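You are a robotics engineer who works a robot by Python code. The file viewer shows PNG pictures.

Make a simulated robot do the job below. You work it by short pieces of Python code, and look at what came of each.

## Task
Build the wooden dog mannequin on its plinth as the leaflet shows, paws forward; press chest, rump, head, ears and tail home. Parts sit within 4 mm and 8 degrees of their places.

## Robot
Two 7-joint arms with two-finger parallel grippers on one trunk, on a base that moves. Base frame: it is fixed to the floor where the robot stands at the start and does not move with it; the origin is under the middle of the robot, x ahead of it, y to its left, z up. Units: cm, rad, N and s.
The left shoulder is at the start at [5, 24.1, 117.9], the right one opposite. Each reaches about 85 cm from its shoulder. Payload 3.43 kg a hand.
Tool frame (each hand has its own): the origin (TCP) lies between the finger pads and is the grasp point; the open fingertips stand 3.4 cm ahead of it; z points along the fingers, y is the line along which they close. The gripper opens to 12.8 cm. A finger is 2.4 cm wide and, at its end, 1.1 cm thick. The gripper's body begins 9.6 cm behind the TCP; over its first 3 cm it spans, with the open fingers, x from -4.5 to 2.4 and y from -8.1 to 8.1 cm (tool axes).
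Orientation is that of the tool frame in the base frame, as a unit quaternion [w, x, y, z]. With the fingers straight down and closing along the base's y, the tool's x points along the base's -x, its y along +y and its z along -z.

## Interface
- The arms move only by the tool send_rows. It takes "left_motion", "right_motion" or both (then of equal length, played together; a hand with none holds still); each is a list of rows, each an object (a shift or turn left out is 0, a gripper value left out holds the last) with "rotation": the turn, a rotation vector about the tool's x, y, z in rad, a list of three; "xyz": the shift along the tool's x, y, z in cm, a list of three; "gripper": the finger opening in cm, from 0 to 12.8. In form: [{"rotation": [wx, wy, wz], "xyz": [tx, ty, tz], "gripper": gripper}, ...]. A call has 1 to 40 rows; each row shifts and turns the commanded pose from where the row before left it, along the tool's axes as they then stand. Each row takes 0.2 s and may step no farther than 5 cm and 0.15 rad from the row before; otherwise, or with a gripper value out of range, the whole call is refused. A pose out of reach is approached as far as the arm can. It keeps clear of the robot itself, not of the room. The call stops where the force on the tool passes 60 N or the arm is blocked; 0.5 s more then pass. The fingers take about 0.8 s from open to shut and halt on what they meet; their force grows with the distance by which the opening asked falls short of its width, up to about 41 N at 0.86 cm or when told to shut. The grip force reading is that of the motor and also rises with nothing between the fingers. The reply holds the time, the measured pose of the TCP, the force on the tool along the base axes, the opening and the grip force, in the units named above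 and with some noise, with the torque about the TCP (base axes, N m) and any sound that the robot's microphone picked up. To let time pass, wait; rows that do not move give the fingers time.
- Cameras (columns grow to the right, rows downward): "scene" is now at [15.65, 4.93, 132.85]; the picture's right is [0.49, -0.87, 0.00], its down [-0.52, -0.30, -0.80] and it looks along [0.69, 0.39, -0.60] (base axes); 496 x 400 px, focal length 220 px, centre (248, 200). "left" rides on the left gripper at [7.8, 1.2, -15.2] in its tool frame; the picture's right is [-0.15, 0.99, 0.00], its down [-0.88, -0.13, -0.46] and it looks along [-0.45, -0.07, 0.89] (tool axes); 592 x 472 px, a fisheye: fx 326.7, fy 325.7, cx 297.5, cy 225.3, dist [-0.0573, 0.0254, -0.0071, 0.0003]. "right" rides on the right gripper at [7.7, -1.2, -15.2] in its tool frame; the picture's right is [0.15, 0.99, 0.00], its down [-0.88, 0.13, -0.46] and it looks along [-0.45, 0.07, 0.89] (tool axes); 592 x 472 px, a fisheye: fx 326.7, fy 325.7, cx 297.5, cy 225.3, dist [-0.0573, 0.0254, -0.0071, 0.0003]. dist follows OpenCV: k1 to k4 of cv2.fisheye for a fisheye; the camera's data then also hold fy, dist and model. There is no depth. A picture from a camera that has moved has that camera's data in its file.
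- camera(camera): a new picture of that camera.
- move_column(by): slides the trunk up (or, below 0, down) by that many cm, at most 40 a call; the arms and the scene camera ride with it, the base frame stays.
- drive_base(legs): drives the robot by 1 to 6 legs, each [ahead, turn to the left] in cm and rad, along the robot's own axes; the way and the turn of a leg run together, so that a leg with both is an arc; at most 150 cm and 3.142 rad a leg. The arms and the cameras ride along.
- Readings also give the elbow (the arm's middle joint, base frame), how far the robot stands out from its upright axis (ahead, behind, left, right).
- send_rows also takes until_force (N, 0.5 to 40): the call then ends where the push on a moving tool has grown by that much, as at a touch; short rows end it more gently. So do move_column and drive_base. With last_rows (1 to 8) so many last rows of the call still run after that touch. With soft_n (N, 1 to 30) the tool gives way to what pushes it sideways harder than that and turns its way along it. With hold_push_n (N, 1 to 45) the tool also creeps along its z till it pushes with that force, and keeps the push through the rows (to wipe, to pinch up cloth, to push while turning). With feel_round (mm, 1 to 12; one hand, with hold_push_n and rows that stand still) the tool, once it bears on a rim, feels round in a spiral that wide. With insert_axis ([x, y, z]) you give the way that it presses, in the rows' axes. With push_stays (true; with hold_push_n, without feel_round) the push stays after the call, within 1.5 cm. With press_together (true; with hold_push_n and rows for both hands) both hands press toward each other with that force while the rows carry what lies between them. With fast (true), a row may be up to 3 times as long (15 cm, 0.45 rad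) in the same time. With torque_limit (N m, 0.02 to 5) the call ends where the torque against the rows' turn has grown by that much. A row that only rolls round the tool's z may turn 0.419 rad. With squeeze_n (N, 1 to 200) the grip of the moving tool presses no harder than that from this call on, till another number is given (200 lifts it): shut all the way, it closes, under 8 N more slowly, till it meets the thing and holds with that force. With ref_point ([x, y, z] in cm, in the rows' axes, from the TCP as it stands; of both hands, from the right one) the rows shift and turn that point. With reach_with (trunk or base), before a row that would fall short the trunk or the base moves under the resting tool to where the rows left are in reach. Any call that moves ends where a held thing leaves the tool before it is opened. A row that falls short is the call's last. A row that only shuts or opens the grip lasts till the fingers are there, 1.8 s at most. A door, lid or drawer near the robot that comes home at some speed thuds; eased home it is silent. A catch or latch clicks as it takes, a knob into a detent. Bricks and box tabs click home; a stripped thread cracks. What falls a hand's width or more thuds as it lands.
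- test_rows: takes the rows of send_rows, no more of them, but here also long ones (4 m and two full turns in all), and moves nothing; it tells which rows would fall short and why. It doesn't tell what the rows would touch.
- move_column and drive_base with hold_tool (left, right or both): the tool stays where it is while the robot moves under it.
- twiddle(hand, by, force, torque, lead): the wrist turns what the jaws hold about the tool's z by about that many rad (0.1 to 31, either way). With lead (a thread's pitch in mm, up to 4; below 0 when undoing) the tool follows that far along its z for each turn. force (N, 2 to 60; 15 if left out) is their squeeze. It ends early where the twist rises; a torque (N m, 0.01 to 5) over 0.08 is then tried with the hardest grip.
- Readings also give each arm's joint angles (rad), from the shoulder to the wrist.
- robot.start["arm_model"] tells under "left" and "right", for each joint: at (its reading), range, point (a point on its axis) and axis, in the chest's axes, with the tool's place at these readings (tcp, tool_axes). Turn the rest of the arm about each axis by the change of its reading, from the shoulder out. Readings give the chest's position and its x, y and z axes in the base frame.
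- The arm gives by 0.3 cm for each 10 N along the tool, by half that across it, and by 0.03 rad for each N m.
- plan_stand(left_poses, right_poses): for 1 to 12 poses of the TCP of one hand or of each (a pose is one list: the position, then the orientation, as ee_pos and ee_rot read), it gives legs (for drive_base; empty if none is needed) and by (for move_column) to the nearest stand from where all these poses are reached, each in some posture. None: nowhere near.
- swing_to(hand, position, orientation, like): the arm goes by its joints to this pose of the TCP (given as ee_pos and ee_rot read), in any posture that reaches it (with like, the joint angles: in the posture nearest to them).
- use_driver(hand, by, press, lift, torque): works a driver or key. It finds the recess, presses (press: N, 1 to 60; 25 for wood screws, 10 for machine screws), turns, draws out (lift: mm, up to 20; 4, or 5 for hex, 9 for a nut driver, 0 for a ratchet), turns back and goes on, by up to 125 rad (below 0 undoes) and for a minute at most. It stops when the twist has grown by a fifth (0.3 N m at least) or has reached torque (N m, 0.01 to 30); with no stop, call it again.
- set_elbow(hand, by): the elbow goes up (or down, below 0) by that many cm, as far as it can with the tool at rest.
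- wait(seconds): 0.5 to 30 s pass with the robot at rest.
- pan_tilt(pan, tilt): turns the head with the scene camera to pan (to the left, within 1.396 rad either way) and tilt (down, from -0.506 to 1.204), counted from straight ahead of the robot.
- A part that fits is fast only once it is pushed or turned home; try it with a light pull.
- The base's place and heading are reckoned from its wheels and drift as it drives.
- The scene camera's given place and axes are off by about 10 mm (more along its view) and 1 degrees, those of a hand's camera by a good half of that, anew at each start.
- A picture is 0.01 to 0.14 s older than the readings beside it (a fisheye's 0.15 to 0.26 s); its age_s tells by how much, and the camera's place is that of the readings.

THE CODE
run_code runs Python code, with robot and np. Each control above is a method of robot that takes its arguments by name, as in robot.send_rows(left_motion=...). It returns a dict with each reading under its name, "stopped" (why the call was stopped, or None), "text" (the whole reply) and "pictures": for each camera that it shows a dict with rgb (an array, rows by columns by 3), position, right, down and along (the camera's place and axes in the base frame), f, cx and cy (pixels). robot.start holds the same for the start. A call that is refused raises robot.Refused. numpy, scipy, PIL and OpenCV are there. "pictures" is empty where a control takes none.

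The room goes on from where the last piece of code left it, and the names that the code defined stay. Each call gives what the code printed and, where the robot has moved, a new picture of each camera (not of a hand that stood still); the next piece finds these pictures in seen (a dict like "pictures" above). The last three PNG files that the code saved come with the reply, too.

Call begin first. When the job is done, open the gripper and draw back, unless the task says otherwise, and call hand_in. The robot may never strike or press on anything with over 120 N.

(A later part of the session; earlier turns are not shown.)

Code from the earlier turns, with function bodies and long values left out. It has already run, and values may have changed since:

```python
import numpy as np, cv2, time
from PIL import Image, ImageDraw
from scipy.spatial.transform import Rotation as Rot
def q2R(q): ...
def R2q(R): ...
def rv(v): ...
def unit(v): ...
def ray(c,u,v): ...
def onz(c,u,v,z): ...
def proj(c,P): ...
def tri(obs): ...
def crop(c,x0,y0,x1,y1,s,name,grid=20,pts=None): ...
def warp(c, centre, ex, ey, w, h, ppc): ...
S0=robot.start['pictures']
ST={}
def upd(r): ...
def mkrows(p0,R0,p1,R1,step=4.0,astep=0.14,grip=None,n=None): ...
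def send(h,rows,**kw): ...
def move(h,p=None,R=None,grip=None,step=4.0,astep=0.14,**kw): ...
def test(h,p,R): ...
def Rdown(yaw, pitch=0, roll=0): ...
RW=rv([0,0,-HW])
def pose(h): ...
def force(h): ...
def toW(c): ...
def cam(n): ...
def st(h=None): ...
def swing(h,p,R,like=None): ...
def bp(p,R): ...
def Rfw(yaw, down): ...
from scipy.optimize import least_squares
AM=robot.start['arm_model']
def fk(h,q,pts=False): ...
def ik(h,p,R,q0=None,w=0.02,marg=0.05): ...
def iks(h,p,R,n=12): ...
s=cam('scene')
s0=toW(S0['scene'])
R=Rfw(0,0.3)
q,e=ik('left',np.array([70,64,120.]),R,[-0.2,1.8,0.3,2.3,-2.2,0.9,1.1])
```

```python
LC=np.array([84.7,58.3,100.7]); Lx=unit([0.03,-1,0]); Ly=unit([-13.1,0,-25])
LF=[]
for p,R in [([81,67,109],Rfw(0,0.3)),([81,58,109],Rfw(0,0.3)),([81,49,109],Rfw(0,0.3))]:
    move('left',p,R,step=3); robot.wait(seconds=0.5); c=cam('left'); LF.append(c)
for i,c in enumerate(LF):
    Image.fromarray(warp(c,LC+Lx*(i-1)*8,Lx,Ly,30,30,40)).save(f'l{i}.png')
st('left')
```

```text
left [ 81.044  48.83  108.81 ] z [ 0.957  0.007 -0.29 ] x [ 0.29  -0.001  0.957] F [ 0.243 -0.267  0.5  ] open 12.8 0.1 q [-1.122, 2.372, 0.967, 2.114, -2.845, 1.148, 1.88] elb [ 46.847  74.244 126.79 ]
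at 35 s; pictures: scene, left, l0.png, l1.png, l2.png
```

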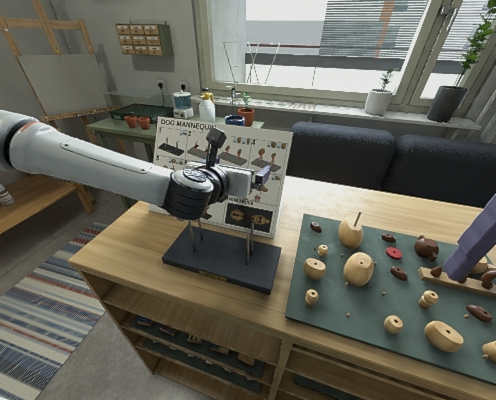

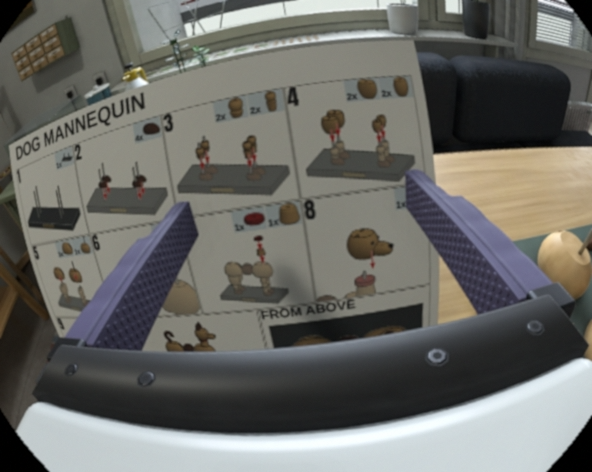

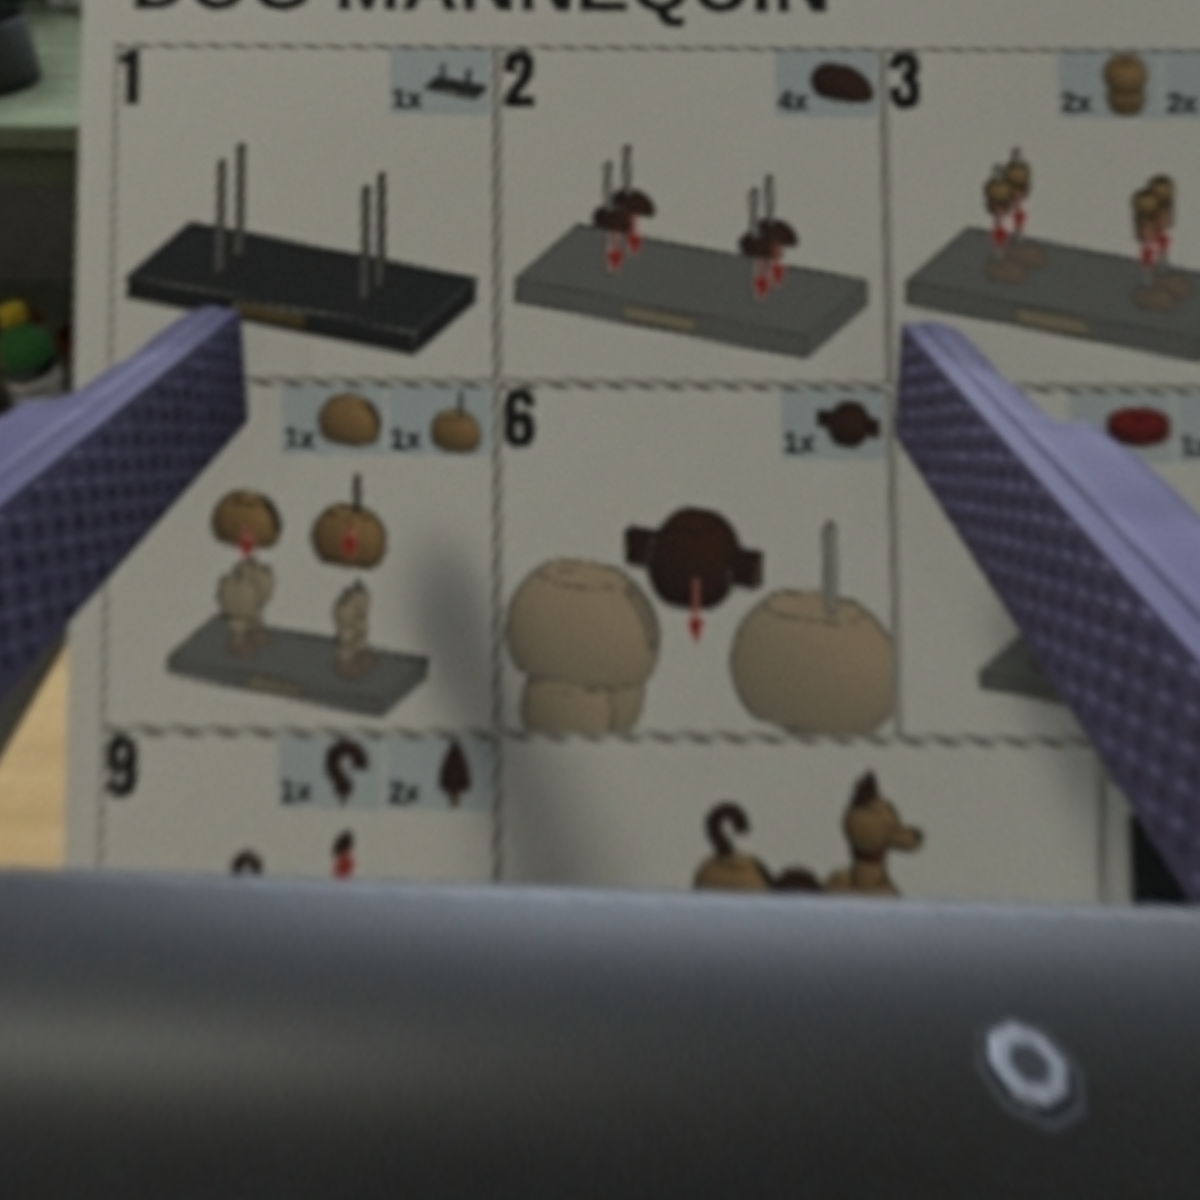

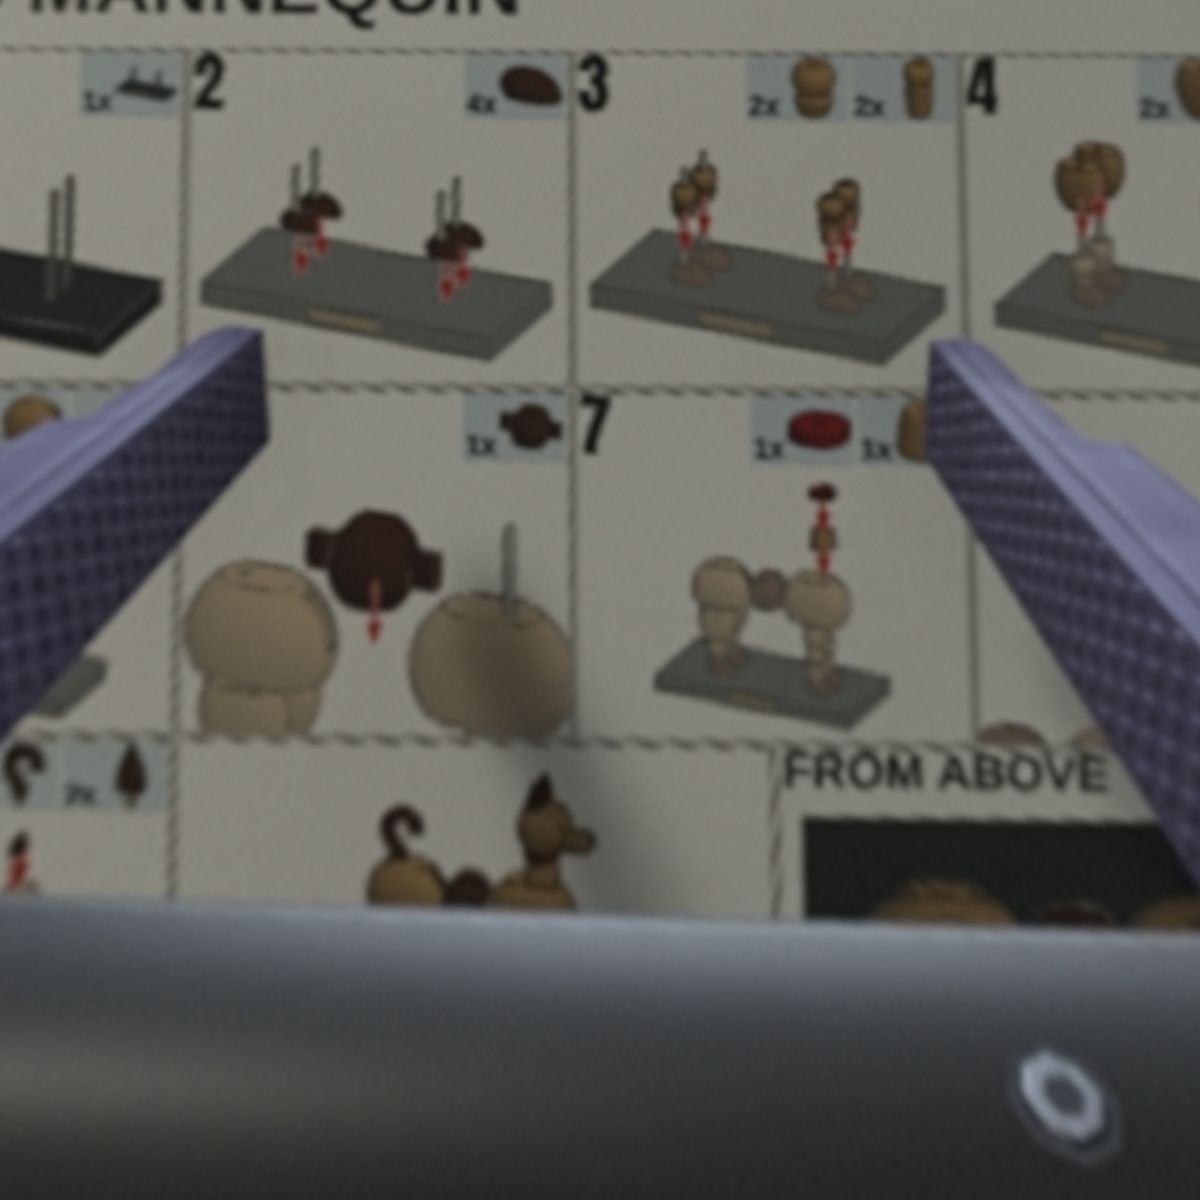

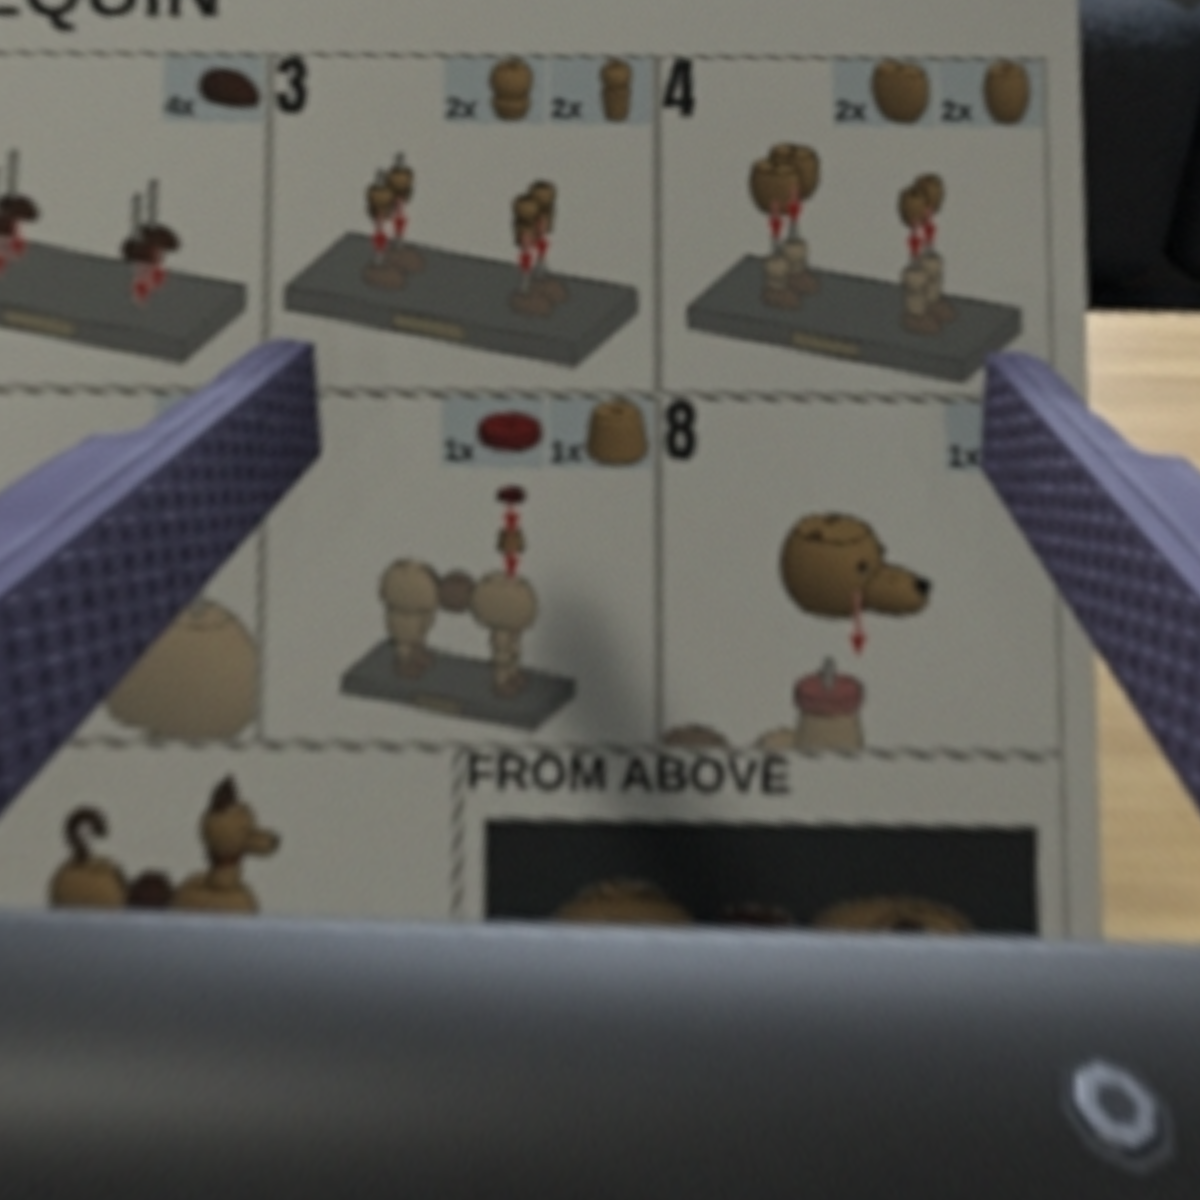

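```python
LG=[]
for p,R in [([78,48,105],Rfw(0,0.72)),([78,62,105],Rfw(0,0.72)),([78,70,105],Rfw(0,0.72))]:
    move('left',p,R,step=3); robot.wait(seconds=0.5); c=cam('left'); LG.append(c)
def enh(a,lo=0.5,hi=99.5,g=0.8):
    a=a.astype(float); l,h=np.percentile(a,[lo,hi]); return (255*np.clip((a-l)/(h-l),0,1)**g).astype(np.uint8)
Image.fromarray(enh(warp(LG[0],LC+Lx*11+Ly*5,Lx,Ly,20,18,55))).save('l0.png')
Image.fromarray(enh(warp(LG[1],LC+Lx*-3+Ly*7,Lx,Ly,16,12,70))).save('l1.png')
Image.fromarray(enh(warp(LG[2],LC+Lx*-12+Ly*4,Lx,Ly,16,19,60))).save('l2.png')
st('left')
```

```text
left [ 78.176  70.256 105.09 ] z [ 0.75   0.    -0.662] x [ 0.662 -0.003  0.75 ] F [ 0.218 -0.364  0.   ] open 12.8 0.0 q [-0.681, 1.89, 0.609, 1.894, -1.95, 0.71, 0.812] elb [ 33.491  82.789 125.15 ]
at 40 s; pictures: scene, left, l0.png, l1.png, l2.png
```

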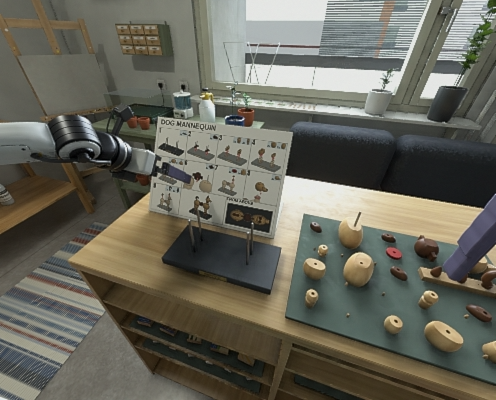

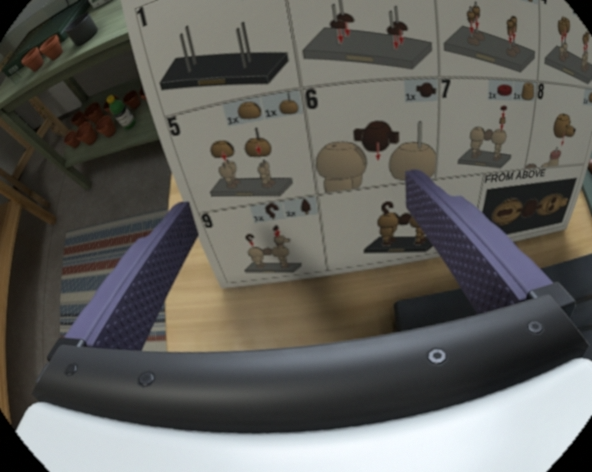

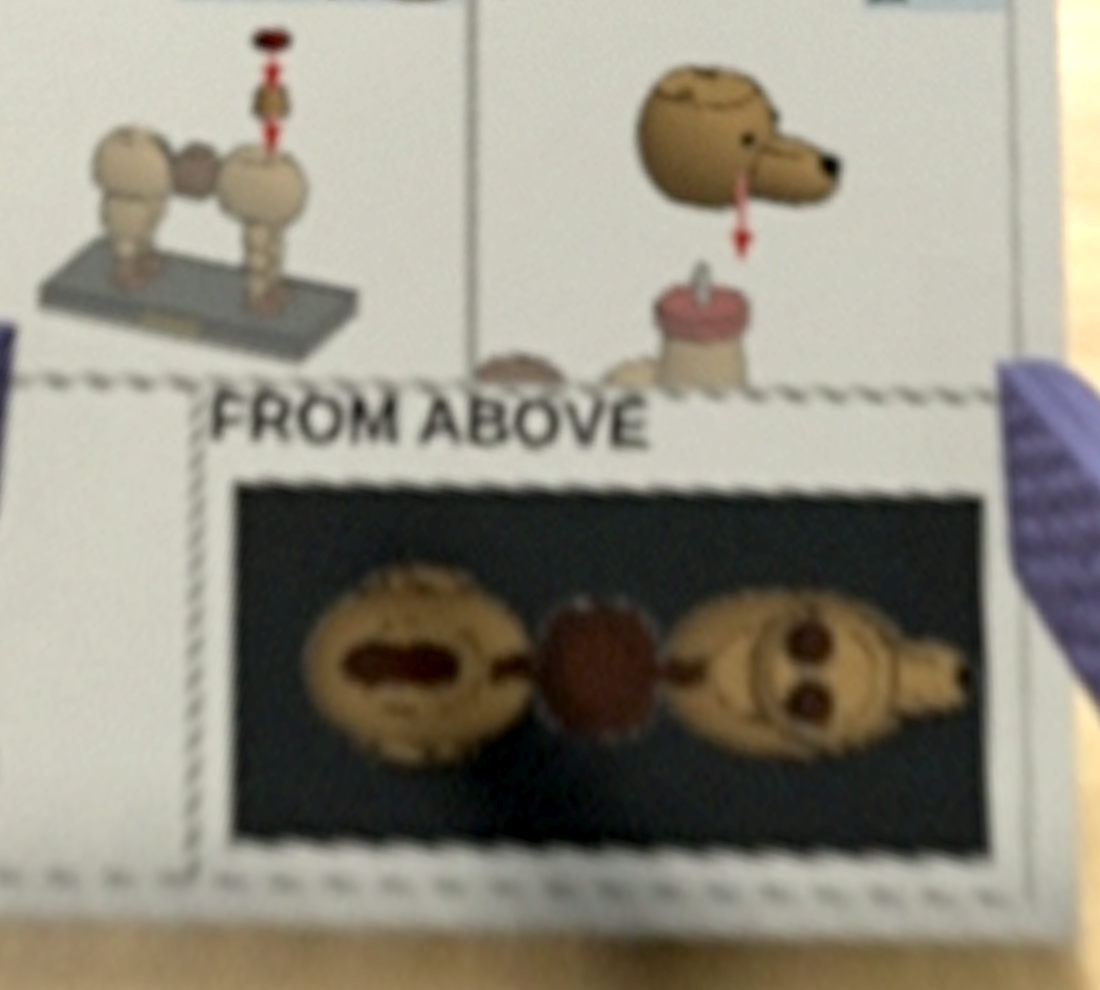

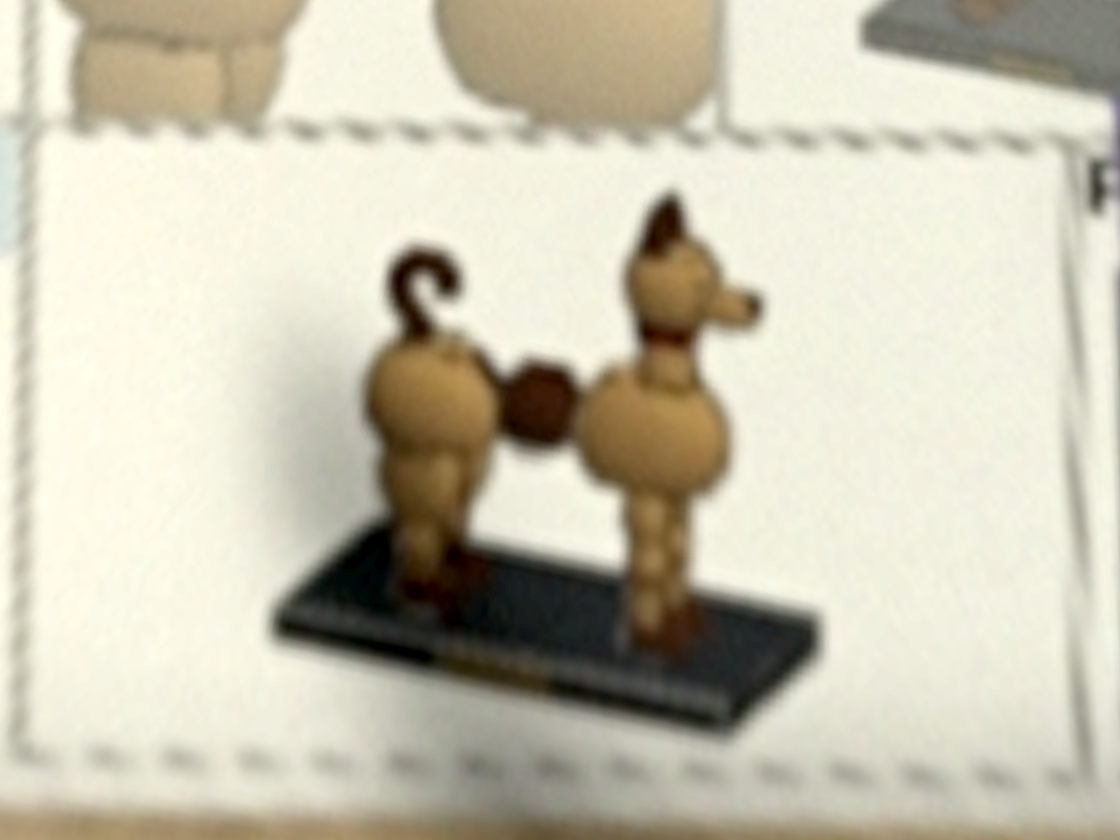

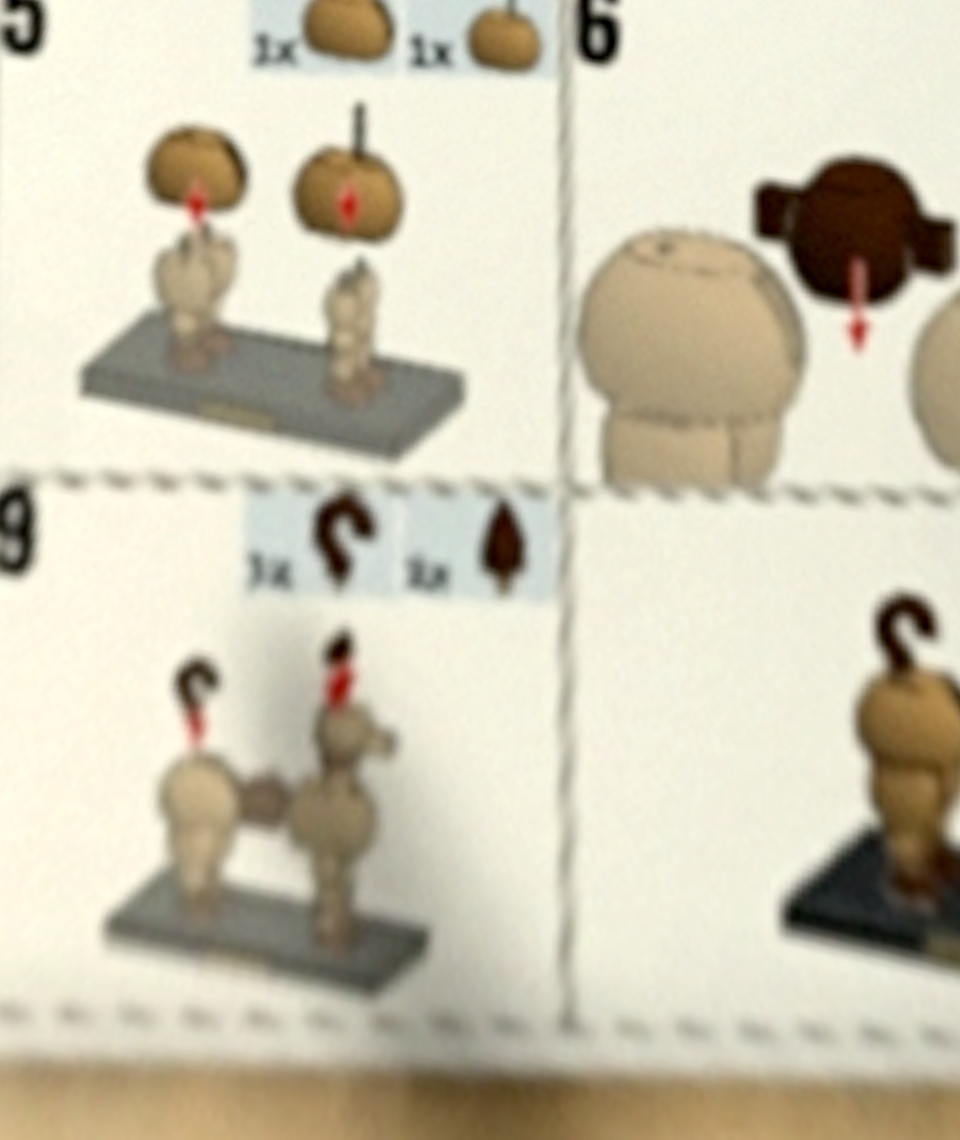

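```python
move('left',[72,74,116],Rfw(0,0.72))
SV=[]
for p in [[68,20,108],[80,20,108],[80,8,108],[76,-3,108],[66,-3,108],[68,8,108]]:
    move('right',p,Rdown(0)); robot.wait(seconds=0.5); upd(robot.wait(seconds=0.5)); SV.append(cam('right')); print(pose('right')[0])
upd(robot.pan_tilt(pan=-0.3,tilt=0.7))
Image.fromarray(np.vstack([np.hstack([SV[i]['rgb'][:340] for i in (0,1)]),np.hstack([SV[i]['rgb'][:340] for i in (5,2)]),np.hstack([SV[i]['rgb'][:340] for i in (4,3)])])).save('a.png')
```

```text
MOVE ERR right [0.012 0.33  0.26 ] 0.01 time_s: 43.3
left_ee_pos: [51.96, 88.98, 115.97]
left_ee_rot: [-0.052, 0.904, 0.112, 0.409]
left_force: [-0.8, 0.0, 0.2]
left_moment: [0.01, 0.03, -0.01]
left_opening: 12.8
left_gripper_force: 0.1
left_joint angles: [-0.293, 1.66, 0.691, 1.944, -1.712, 1.138, 0.478]
left_elbow: [6.93, 88.82, 121.32]
[ 68.003  20.333 108.3  ]
MOVE ERR right [-0.191 -0.434 -0.07 ] 0.009 time_s: 45.6
left_ee_pos: [52.04, 89.06, 116.0]
left_ee_rot: [-0.052, 0.904, 0.112, 0.409]
left_force: [-0.3, -0.1, -0.2]
left_moment: [0.02, 0.02, -0.02]
left_opening: 12.8
left_gripper_force: 0.1
left_joint angles: [-0.293, 1.662, 0.689, 1.943, -1.712, 1.136, 0.48]
left_elbow: [6.43, 88.84, 121.21
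[ 79.848  19.639 107.85 ]
[ 80.124   8.128 107.96 ]
[ 75.841  -2.944 108.   ]
[ 66.052  -3.011 108.16 ]
[ 67.985   8.019 108.09 ]
at 56 s; pictures: scene, right, left, a.png
```

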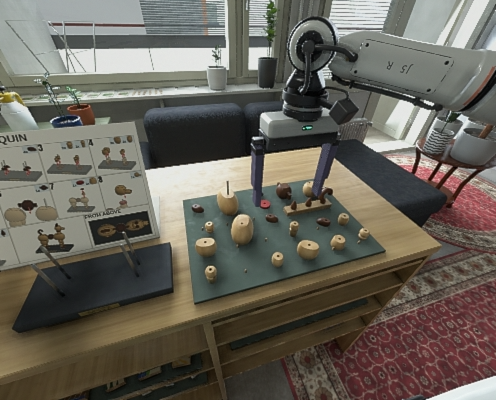

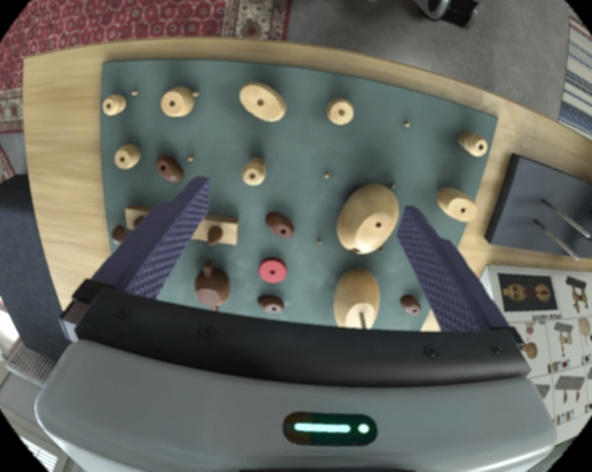

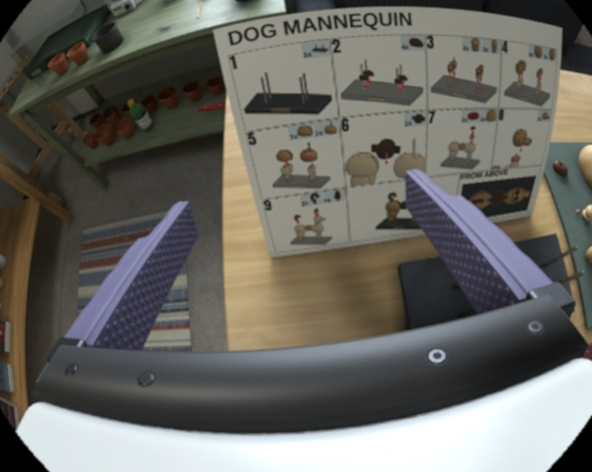

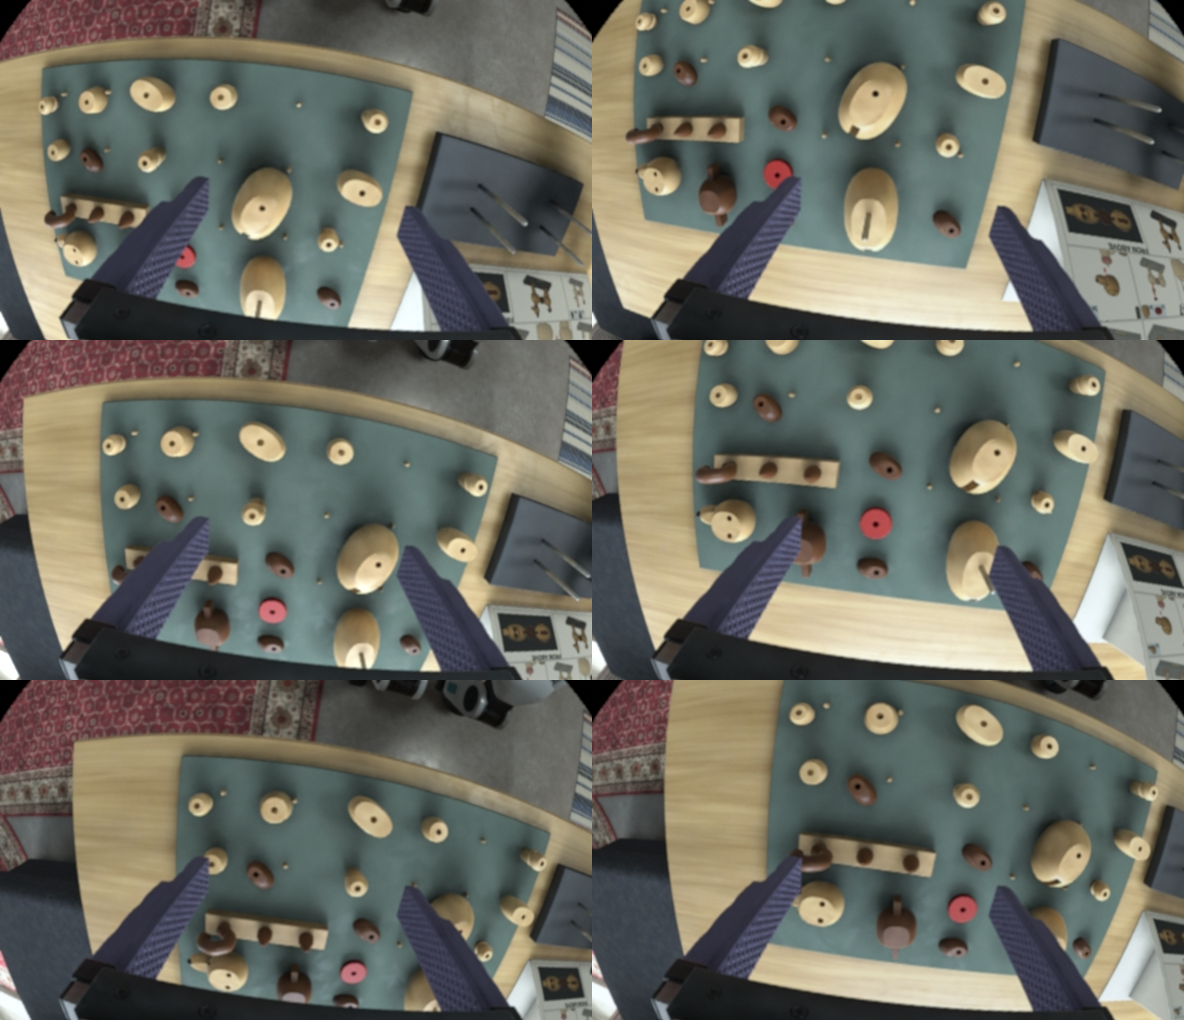

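```python
def blob(c,u,v,r=6,dark=True):
    g=c['rgb'][...,0].astype(float)
    for it in range(3):
        x0,y0=int(round(u)),int(round(v))
        P=g[y0-r:y0+r+1,x0-r:x0+r+1]
        if P.shape!=(2*r+1,2*r+1): return None
        Y,X=np.mgrid[y0-r:y0+r+1,x0-r:x0+r+1]
        m=np.hypot(X-u,Y-v)<=r
        lo=P[m].min();hi=np.percentile(P[m],70)
        w=np.clip((lo+0.65*(hi-lo))-P,0,None)*m
        u,v=(w*X).sum()/w.sum(),(w*Y).sum()/w.sum()
    return u,v,hi-lo
for i in range(12):
    upd(robot.wait(seconds=0.7)); c=cam('right')
    print(pose('right')[0],Rot.from_matrix(Rdown(0).T@pose('right')[1]).as_rotvec(),fk('right',ST['right_joint angles'])[0],RW@ST['chest position'],np.round(blob(c,272,271)[:2],2),np.round(blob(c,260,102)[:2],2), c['tR'].T@(c['position']-c['tp']))
```

```text
[ 67.985   8.019 108.09 ] [-0.004 -0.     0.004] [ 68.051   7.95  108.163] [ 20.383  29.497 117.84 ] [271.92 271.72] [260.04 102.33] [  7.655  -1.037 -15.098]
[ 67.985   8.019 108.09 ] [-0.004 -0.     0.004] [ 68.051   7.95  108.163] [ 20.383  29.497 117.84 ] [271.94 271.71] [260.03 102.34] [  7.655  -1.037 -15.098]
[ 67.983   8.01  108.09 ] [-0.004 -0.     0.004] [ 68.051   7.95  108.163] [ 20.383  29.497 117.84 ] [271.98 271.76] [260.09 102.31] [  7.652  -1.027 -15.098]
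[ 67.985   8.019 108.09 ] [-0.004 -0.     0.004] [ 68.051   7.95  108.163] [ 20.383  29.497 117.84 ] [271.93 271.73] [260.07 102.32] [  7.655  -1.037 -15.098]
[ 67.983   8.01  108.09 ] [-0.004 -0.     0.004] [ 68.051   7.95  108.163] [ 20.383  29.497 117.84 ] [271.95 271.74] [260.09 102.33] [  7.652  -1.027 -15.098]
[ 67.985   8.019 108.09 ] [-0.004 -0.     0.004] [ 68.051   7.95  108.163] [ 20.383  29.497 117.84 ] [271.93 271.72] [260.09 102.32] [  7.655  -1.037 -15.098]
[ 67.985   8.019 108.09 ] [-0.004 -0.     0.004] [ 68.051   7.95  108.163] [ 20.383  29.497 117.84 ] [271.93 271.72] [260.07 102.34] [  7.655  -1.037 -15.098]
[ 67.985   8.019 108.09 ] [-0.004 -0.     0.004] [ 68.051   7.95  108.163] [ 20.383  29.497 117.84 ] [271.92 271.72] [260.07 102.32] [  7.655  -1.037 -15.098]
[ 67.985   8.019 108.09 ] [-0.004 -0.     0.004] [ 68.051   7.95  108.163] [ 20.383  29.497 117.84 ] [271.94 271.71] [260.06 102.33] [  7.655  -1.037 -15.098]
[ 67.983   8.01  108.09 ] [-0.004 -0.     0.004] [ 68.051   7.95  108.163] [ 20.383  29.497 117.84 ] [271.94 271.72] [260.09 102.34] [  7.652  -1.027 -15.098]
[ 67.985   8.019 108.09 ] [-0.004 -0.     0.004] [ 68.051   7.95  108.163] [ 20.383  29.497 117.84 ] [271.94 271.73] [260.08 102.34] [  7.655  -1.037 -15.098]
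[ 67.983   8.01  108.09 ] [-0.004 -0.     0.004] [ 68.051   7.95  108.163] [ 20.383  29.497 117.84 ] [271.93 271.71] [260.08 102.33] [  7.652  -1.027 -15.098]
at 64 s; pictures: scene
```

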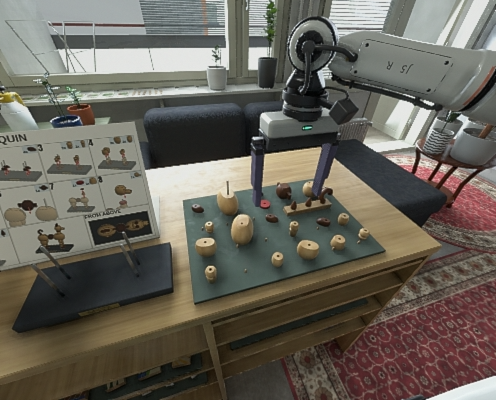

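```python
def snap(h,w=0.5):
    if w: upd(robot.wait(seconds=w))
    c=cam(h); c['q']=np.array(ST[h+'_joint angles']); c['fp'],c['fR']=fk(h,c['q']); c['chest']=RW@ST['chest position']; c['open']=ST[h+'_opening']
    c['rp']=c['position'].copy(); c['rR']=np.array([c['right'],c['down'],c['along']]).T
    return c
def move(h,p=None,R=None,grip=None,step=4.0,astep=0.14,**kw):
    p0,R0=pose(h)
    if p is None:p=p0
    if R is None:R=R0
    p=np.array(p,float)
    rows=mkrows(p0,R0,p,R,step,astep,grip)
    for i in range(0,len(rows),40):
        r=send(h,rows[i:i+40],**kw)
        if r['stopped']:break
    p1,R1=pose(h); e=np.linalg.norm(p1-p); a=np.linalg.norm(Rot.from_matrix(R1.T@R).as_rotvec())
    if (e>0.7 or a>0.04) and not r['stopped']: print('MOVE ERR',h,p1-p,round(a,3),ST[h+'_joint angles'])
    return r
CAL=[]
PS=[([72,8,106],0,0,0),([72,8,106],0.6,0,0),([70,12,106],1.2,0,0),([68,14,106],1.7,0,0),([70,12,108],1.2,0.35,0),([72,10,108],0.6,0,0.35),
([74,8,108],0,0.4,0),([76,8,106],0,0.4,-0.3),([70,6,108],0,-0.3,0),([70,4,108],-0.5,0,0),([70,6,112],-0.7,0.2,0.2),([72,16,104],0,0.2,0.3),([66,0,102],0,0,0),([66,10,102],0,0,0),([66,22,102],0,0,0),([72,8,116],0,0,0)]
for p,y,pi,ro in PS:
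    move('right',p,Rdown(y,pi,ro)); CAL.append(snap('right'))
st('right')
T=[cv2.resize(c['rgb'],(296,236)) for c in CAL]
Image.fromarray(np.vstack([np.hstack(T[i:i+4]) for i in range(0,16,4)])).save('a.png')
```

```text
MOVE ERR right [ 1.526 -3.134  0.07 ] 0.482 [1.644, 0.634, -1.297, 1.471, -1.539, 1.888, -3.009]
MOVE ERR right [ 3.524 -5.144  0.06 ] 0.985 [1.644, 0.634, -1.297, 1.47, -1.539, 1.887, -3.009]
MOVE ERR right [ 1.512 -3.316 -1.88 ] 0.594 [1.644, 0.635, -1.297, 1.475, -1.538, 1.888, -3.005]
right [ 71.999   8.119 116.01 ] z [ 0.002 -0.    -1.   ] x [-1.     0.006 -0.002] F [-0.752 -0.121 -0.2  ] open 12.82 0.1 q [2.077, 0.562, -1.691, 1.262, -1.204, 1.845, -2.416] elb [ 49.458  -9.397 130.63 ]
at 91 s; pictures: scene, right, a.png
```

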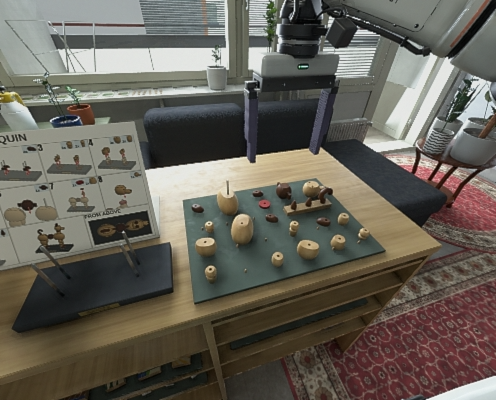

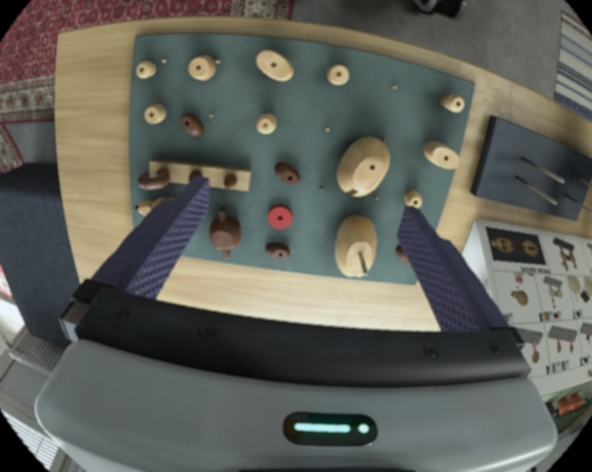

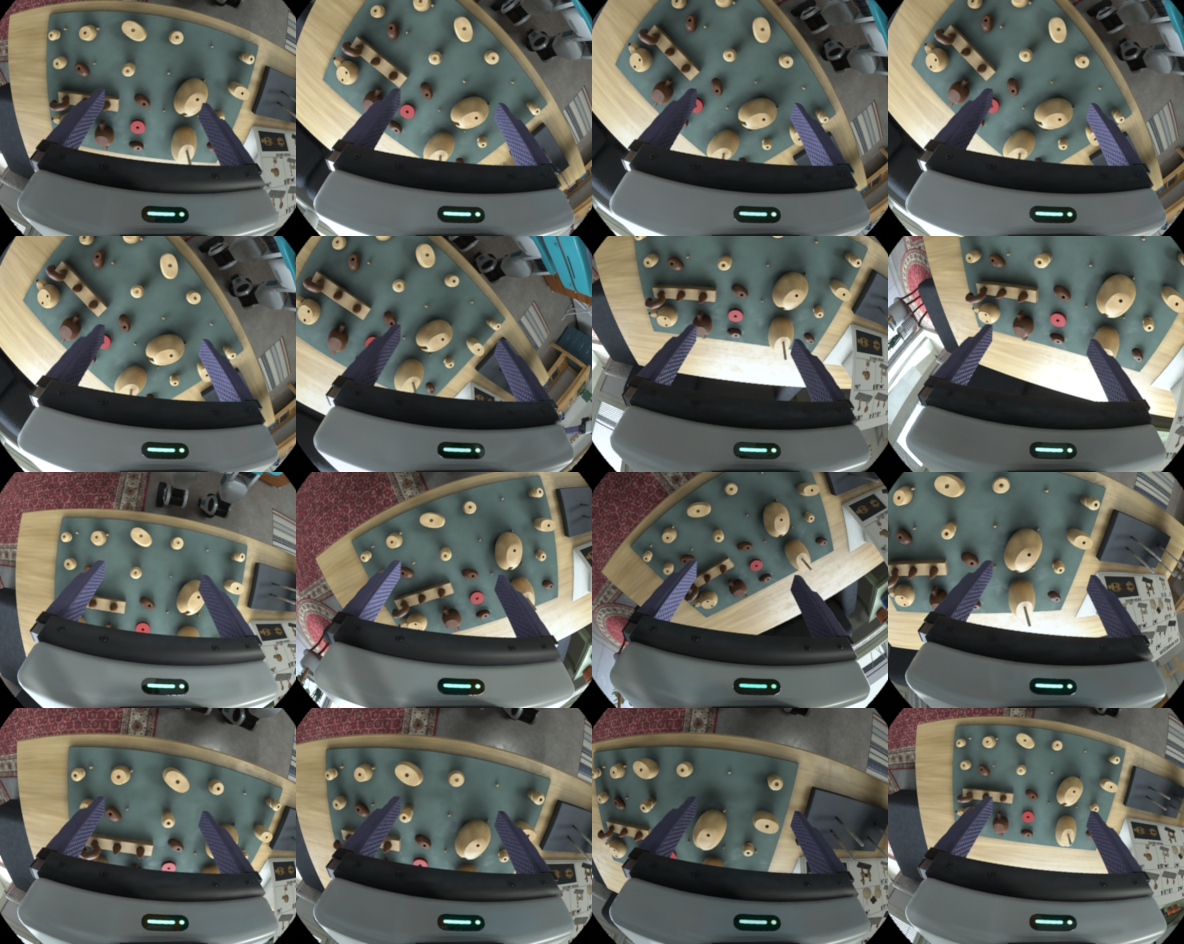

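```python
PS=[([70,6,108],-1.2,0,0),([70,6,106],-1.7,0,0),([70,8,108],-2.3,0,0),([68,8,108],-3.1,0,0),([66,16,106],-3.1,0,0),([66,2,106],-3.1,0,0),([68,8,108],-3.1,-0.4,0),([68,8,108],-2.4,-0.2,0.3),([68,8,108],-1.6,0.35,0),([70,10,108],-0.8,0.0,0)]
for p,y,pi,ro in PS:
    move('right',p,Rdown(y,pi,ro)); CAL.append(snap('right'))
st('right')
ALL=CAL
F0={ # name: pixel in SV[5], rough height
'hockA':(116,103,91.5),'neck':(174,103,91.5),'thighA':(260,102,92.5),'upA':(340,112,91.5),'shinB':(479,147,92.5),'thighB':(464,210,92.5),'upB':(123,158,91.5),'shinA':(253,175,92.5),'rump':(379,225,94),'collar':(272,271,89.3)}
c=SV[5]
P0={k:onz(c,*v) for k,v in F0.items()}
for k in P0: print(k,P0[k])
ims=[crop(c,0,0,592,340,1,None,0,[proj(c,P)[0] for P in P0.values()]) for c in [CAL[i] for i in (1,6,9,13,19,23)]]
Image.fromarray(np.vstack([np.hstack([np.array(a) for a in ims[i:i+2]]) for i in (0,2,4)])).save('a.png')
```

```text
right [ 70.146   9.901 108.18 ] z [ 0.005  0.004 -1.   ] x [-0.692  0.722 -0.   ] F [ 0.194 -1.285  0.3  ] open 12.82 0.0 q [2.066, 0.628, -1.866, 1.522, -1.178, 1.595, -1.501] elb [ 48.66  -11.228 129.72 ]
hockA [ 64.452 -11.966  91.5  ]
neck [64.371 -4.866 91.5  ]
thighA [63.547  4.047 92.5  ]
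upA [63.542 11.744 91.5  ]
shinB [63.663 27.458 92.5  ]
thighB [71.236 28.028 92.5  ]
upB [ 70.726 -11.022  91.5  ]
shinA [70.918  4.172 92.5  ]
rump [73.906 17.532 94.   ]
collar [84.416  7.317 89.3  ]
at 111 s; pictures: scene, right, a.png
```

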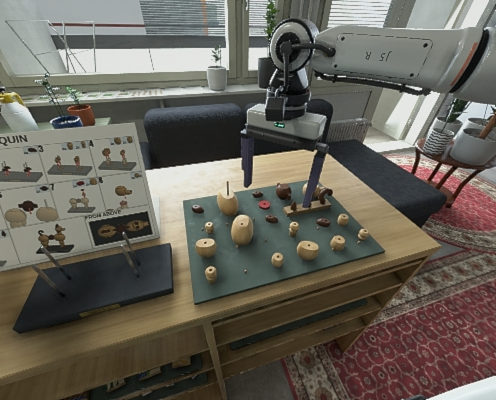

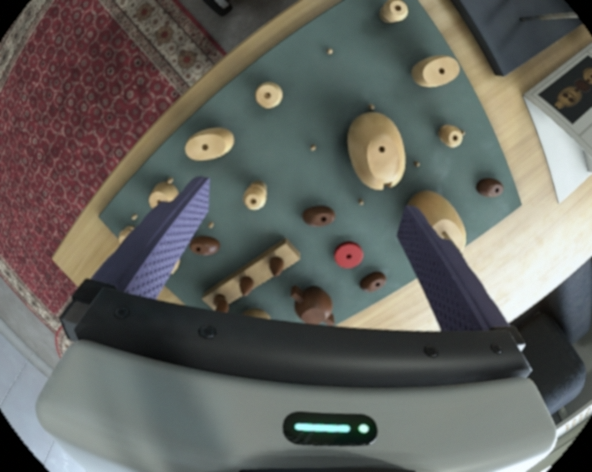

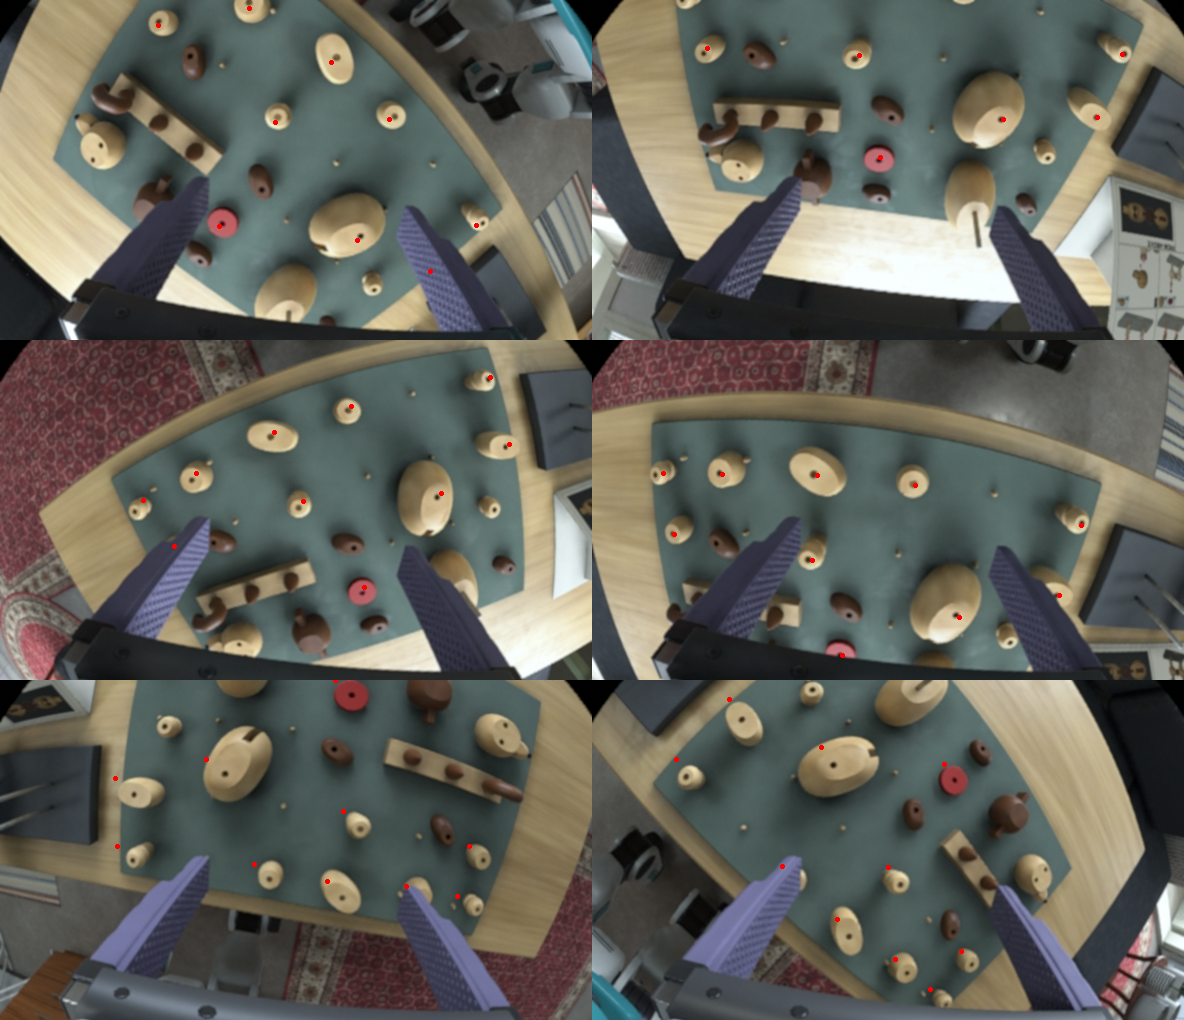

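```python
from scipy import ndimage as ndi
def holes(c):
    if 'holes' in c: return c['holes']
    g=c['rgb'][...,0].astype(float)
    L=ndi.gaussian_laplace(g,2.2)*2.2**2
    mx=(L==ndi.maximum_filter(L,7))&(L>14)
    out=[]
    for v,u in zip(*np.nonzero(mx)):
        if not(10<u<581 and 10<v<330): continue
        a=np.arange(16)*np.pi/8
        ring=ndi.map_coordinates(g,[v+5.5*np.sin(a),u+5.5*np.cos(a)],order=1)
        ringb=ndi.map_coordinates(c['rgb'][...,2].astype(float),[v+5.5*np.sin(a),u+5.5*np.cos(a)],order=1)
        if ring.min()>g[v,u]+30 and (ring-ringb).min()>12:
            b=blob(c,u,v,5)
            if b: out.append(b[:2])
    c['holes']=np.array(out).reshape(-1,2); return c['holes']
NOM={}
def nominal(h,cs):
    t=np.mean([c['tR'].T@(c['rp']-c['tp']) for c in cs],0); Rm=Rot.from_matrix([c['tR'].T@c['rR'] for c in cs]).mean().as_matrix(); return t,Rm
NOM['right']=nominal('right',CAL); print(NOM['right'])
def setcam(c,p,R,t,Rm):
    d=dict(c); d['position']=p+R@t; M=R@Rm; d['right'],d['down'],d['along']=M[:,0],M[:,1],M[:,2]; return d
def toolpose(c,mode,h='right'):
    if mode=='tcp': return c['tp'],c['tR']
    if mode=='fk': return c['fp'],c['fR']
    if mode=='cam':
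        R=c['rR']@NOM[h][1].T; return c['rp']-R@NOM[h][0],R
def match(cs,PT,x,mode,rad,h='right'):
    obs=[]
    for i,c in enumerate(cs):
        d=setcam(c,*toolpose(c,mode,h),NOM[h][0]+x[:3],NOM[h][1]@rv(x[3:6])); H=holes(c)
        if len(H)==0: continue
        for j,uv in enumerate(proj(d,PT)):
            e=np.linalg.norm(H-uv,axis=1);k=e.argmin()
            if e[k]<rad: obs.append((i,j,H[k]))
    return obs
def ba(cs,PT,x,obs,mode,h='right'):
    I=np.array([o[0] for o in obs]);J=np.array([o[1] for o in obs]);U=np.array([o[2] for o in obs])
    def f(z):
        P=z[6:].reshape(-1,3);res=np.zeros((len(obs),2))
        for i in set(I):
            d=setcam(cs[i],*toolpose(cs[i],mode,h),NOM[h][0]+z[:3],NOM[h][1]@rv(z[3:6]))
            m=I==i;res[m]=proj(d,P[J[m]])-U[m]
        return np.r_[res.ravel(),z[:3]*0.5,z[3:6]*20,0.01*(z[6:]-PT.ravel())]
    s=least_squares(f,np.r_[x,PT.ravel()],loss='soft_l1')
    res=s.fun[:2*len(obs)].reshape(-1,2)
    return s.x[:6],s.x[6:].reshape(-1,3),res
names=list(P0);PT=np.array([P0[k] for k in names]);x=np.zeros(6)
for cs,rad in[(CAL[:16],10),(CAL[:18],10),(CAL,10),(CAL,6)]:
    obs=match(cs,PT,x,'tcp',rad); x,PT,res=ba(cs,PT,x,obs,'tcp'); print(len(obs),x,res.std())
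for mode in('tcp','fk','cam'):
    x1,P1,res=ba(CAL,PT,x,obs,mode); print(mode,x1,res.std())
for n,P in zip(names,PT):print(n,P)
```

```text
(array([  7.737,  -1.196, -15.162]), array([[ 0.147, -0.88 , -0.451],
       [ 0.989,  0.131,  0.067],
       [-0.   , -0.456,  0.89 ]]))
113 [ 0.368 -0.386 -0.719  0.012 -0.011 -0.002] 0.5710702671967002
132 [ 0.341 -0.414 -0.732  0.012 -0.011 -0.002] 0.5736956266111983
192 [ 0.368 -0.311 -0.778  0.012 -0.015 -0.002] 0.6555804280835905
192 [ 0.368 -0.311 -0.778  0.012 -0.015 -0.002] 0.6555804444266344
tcp [ 0.368 -0.311 -0.778  0.012 -0.015 -0.002] 0.6555804444266344
fk [ 0.489 -0.239 -0.764  0.008 -0.017 -0.002] 0.6028966864506905
cam [ 0.394 -0.238 -0.757  0.012 -0.017 -0.004] 0.47683540533630475
hockA [ 64.03  -14.465  91.933]
neck [63.753 -6.469 91.428]
thighA [62.826  3.175 93.467]
upA [62.832 10.949 92.076]
shinB [62.898 26.527 93.323]
thighB [70.383 26.485 93.541]
upB [ 70.285 -12.506  91.989]
shinA [70.311  3.1   93.201]
rump [73.389 16.665 94.077]
collar [84.023  6.285 89.625]
at 111 s; pictures: none, as the robot has not moved
```

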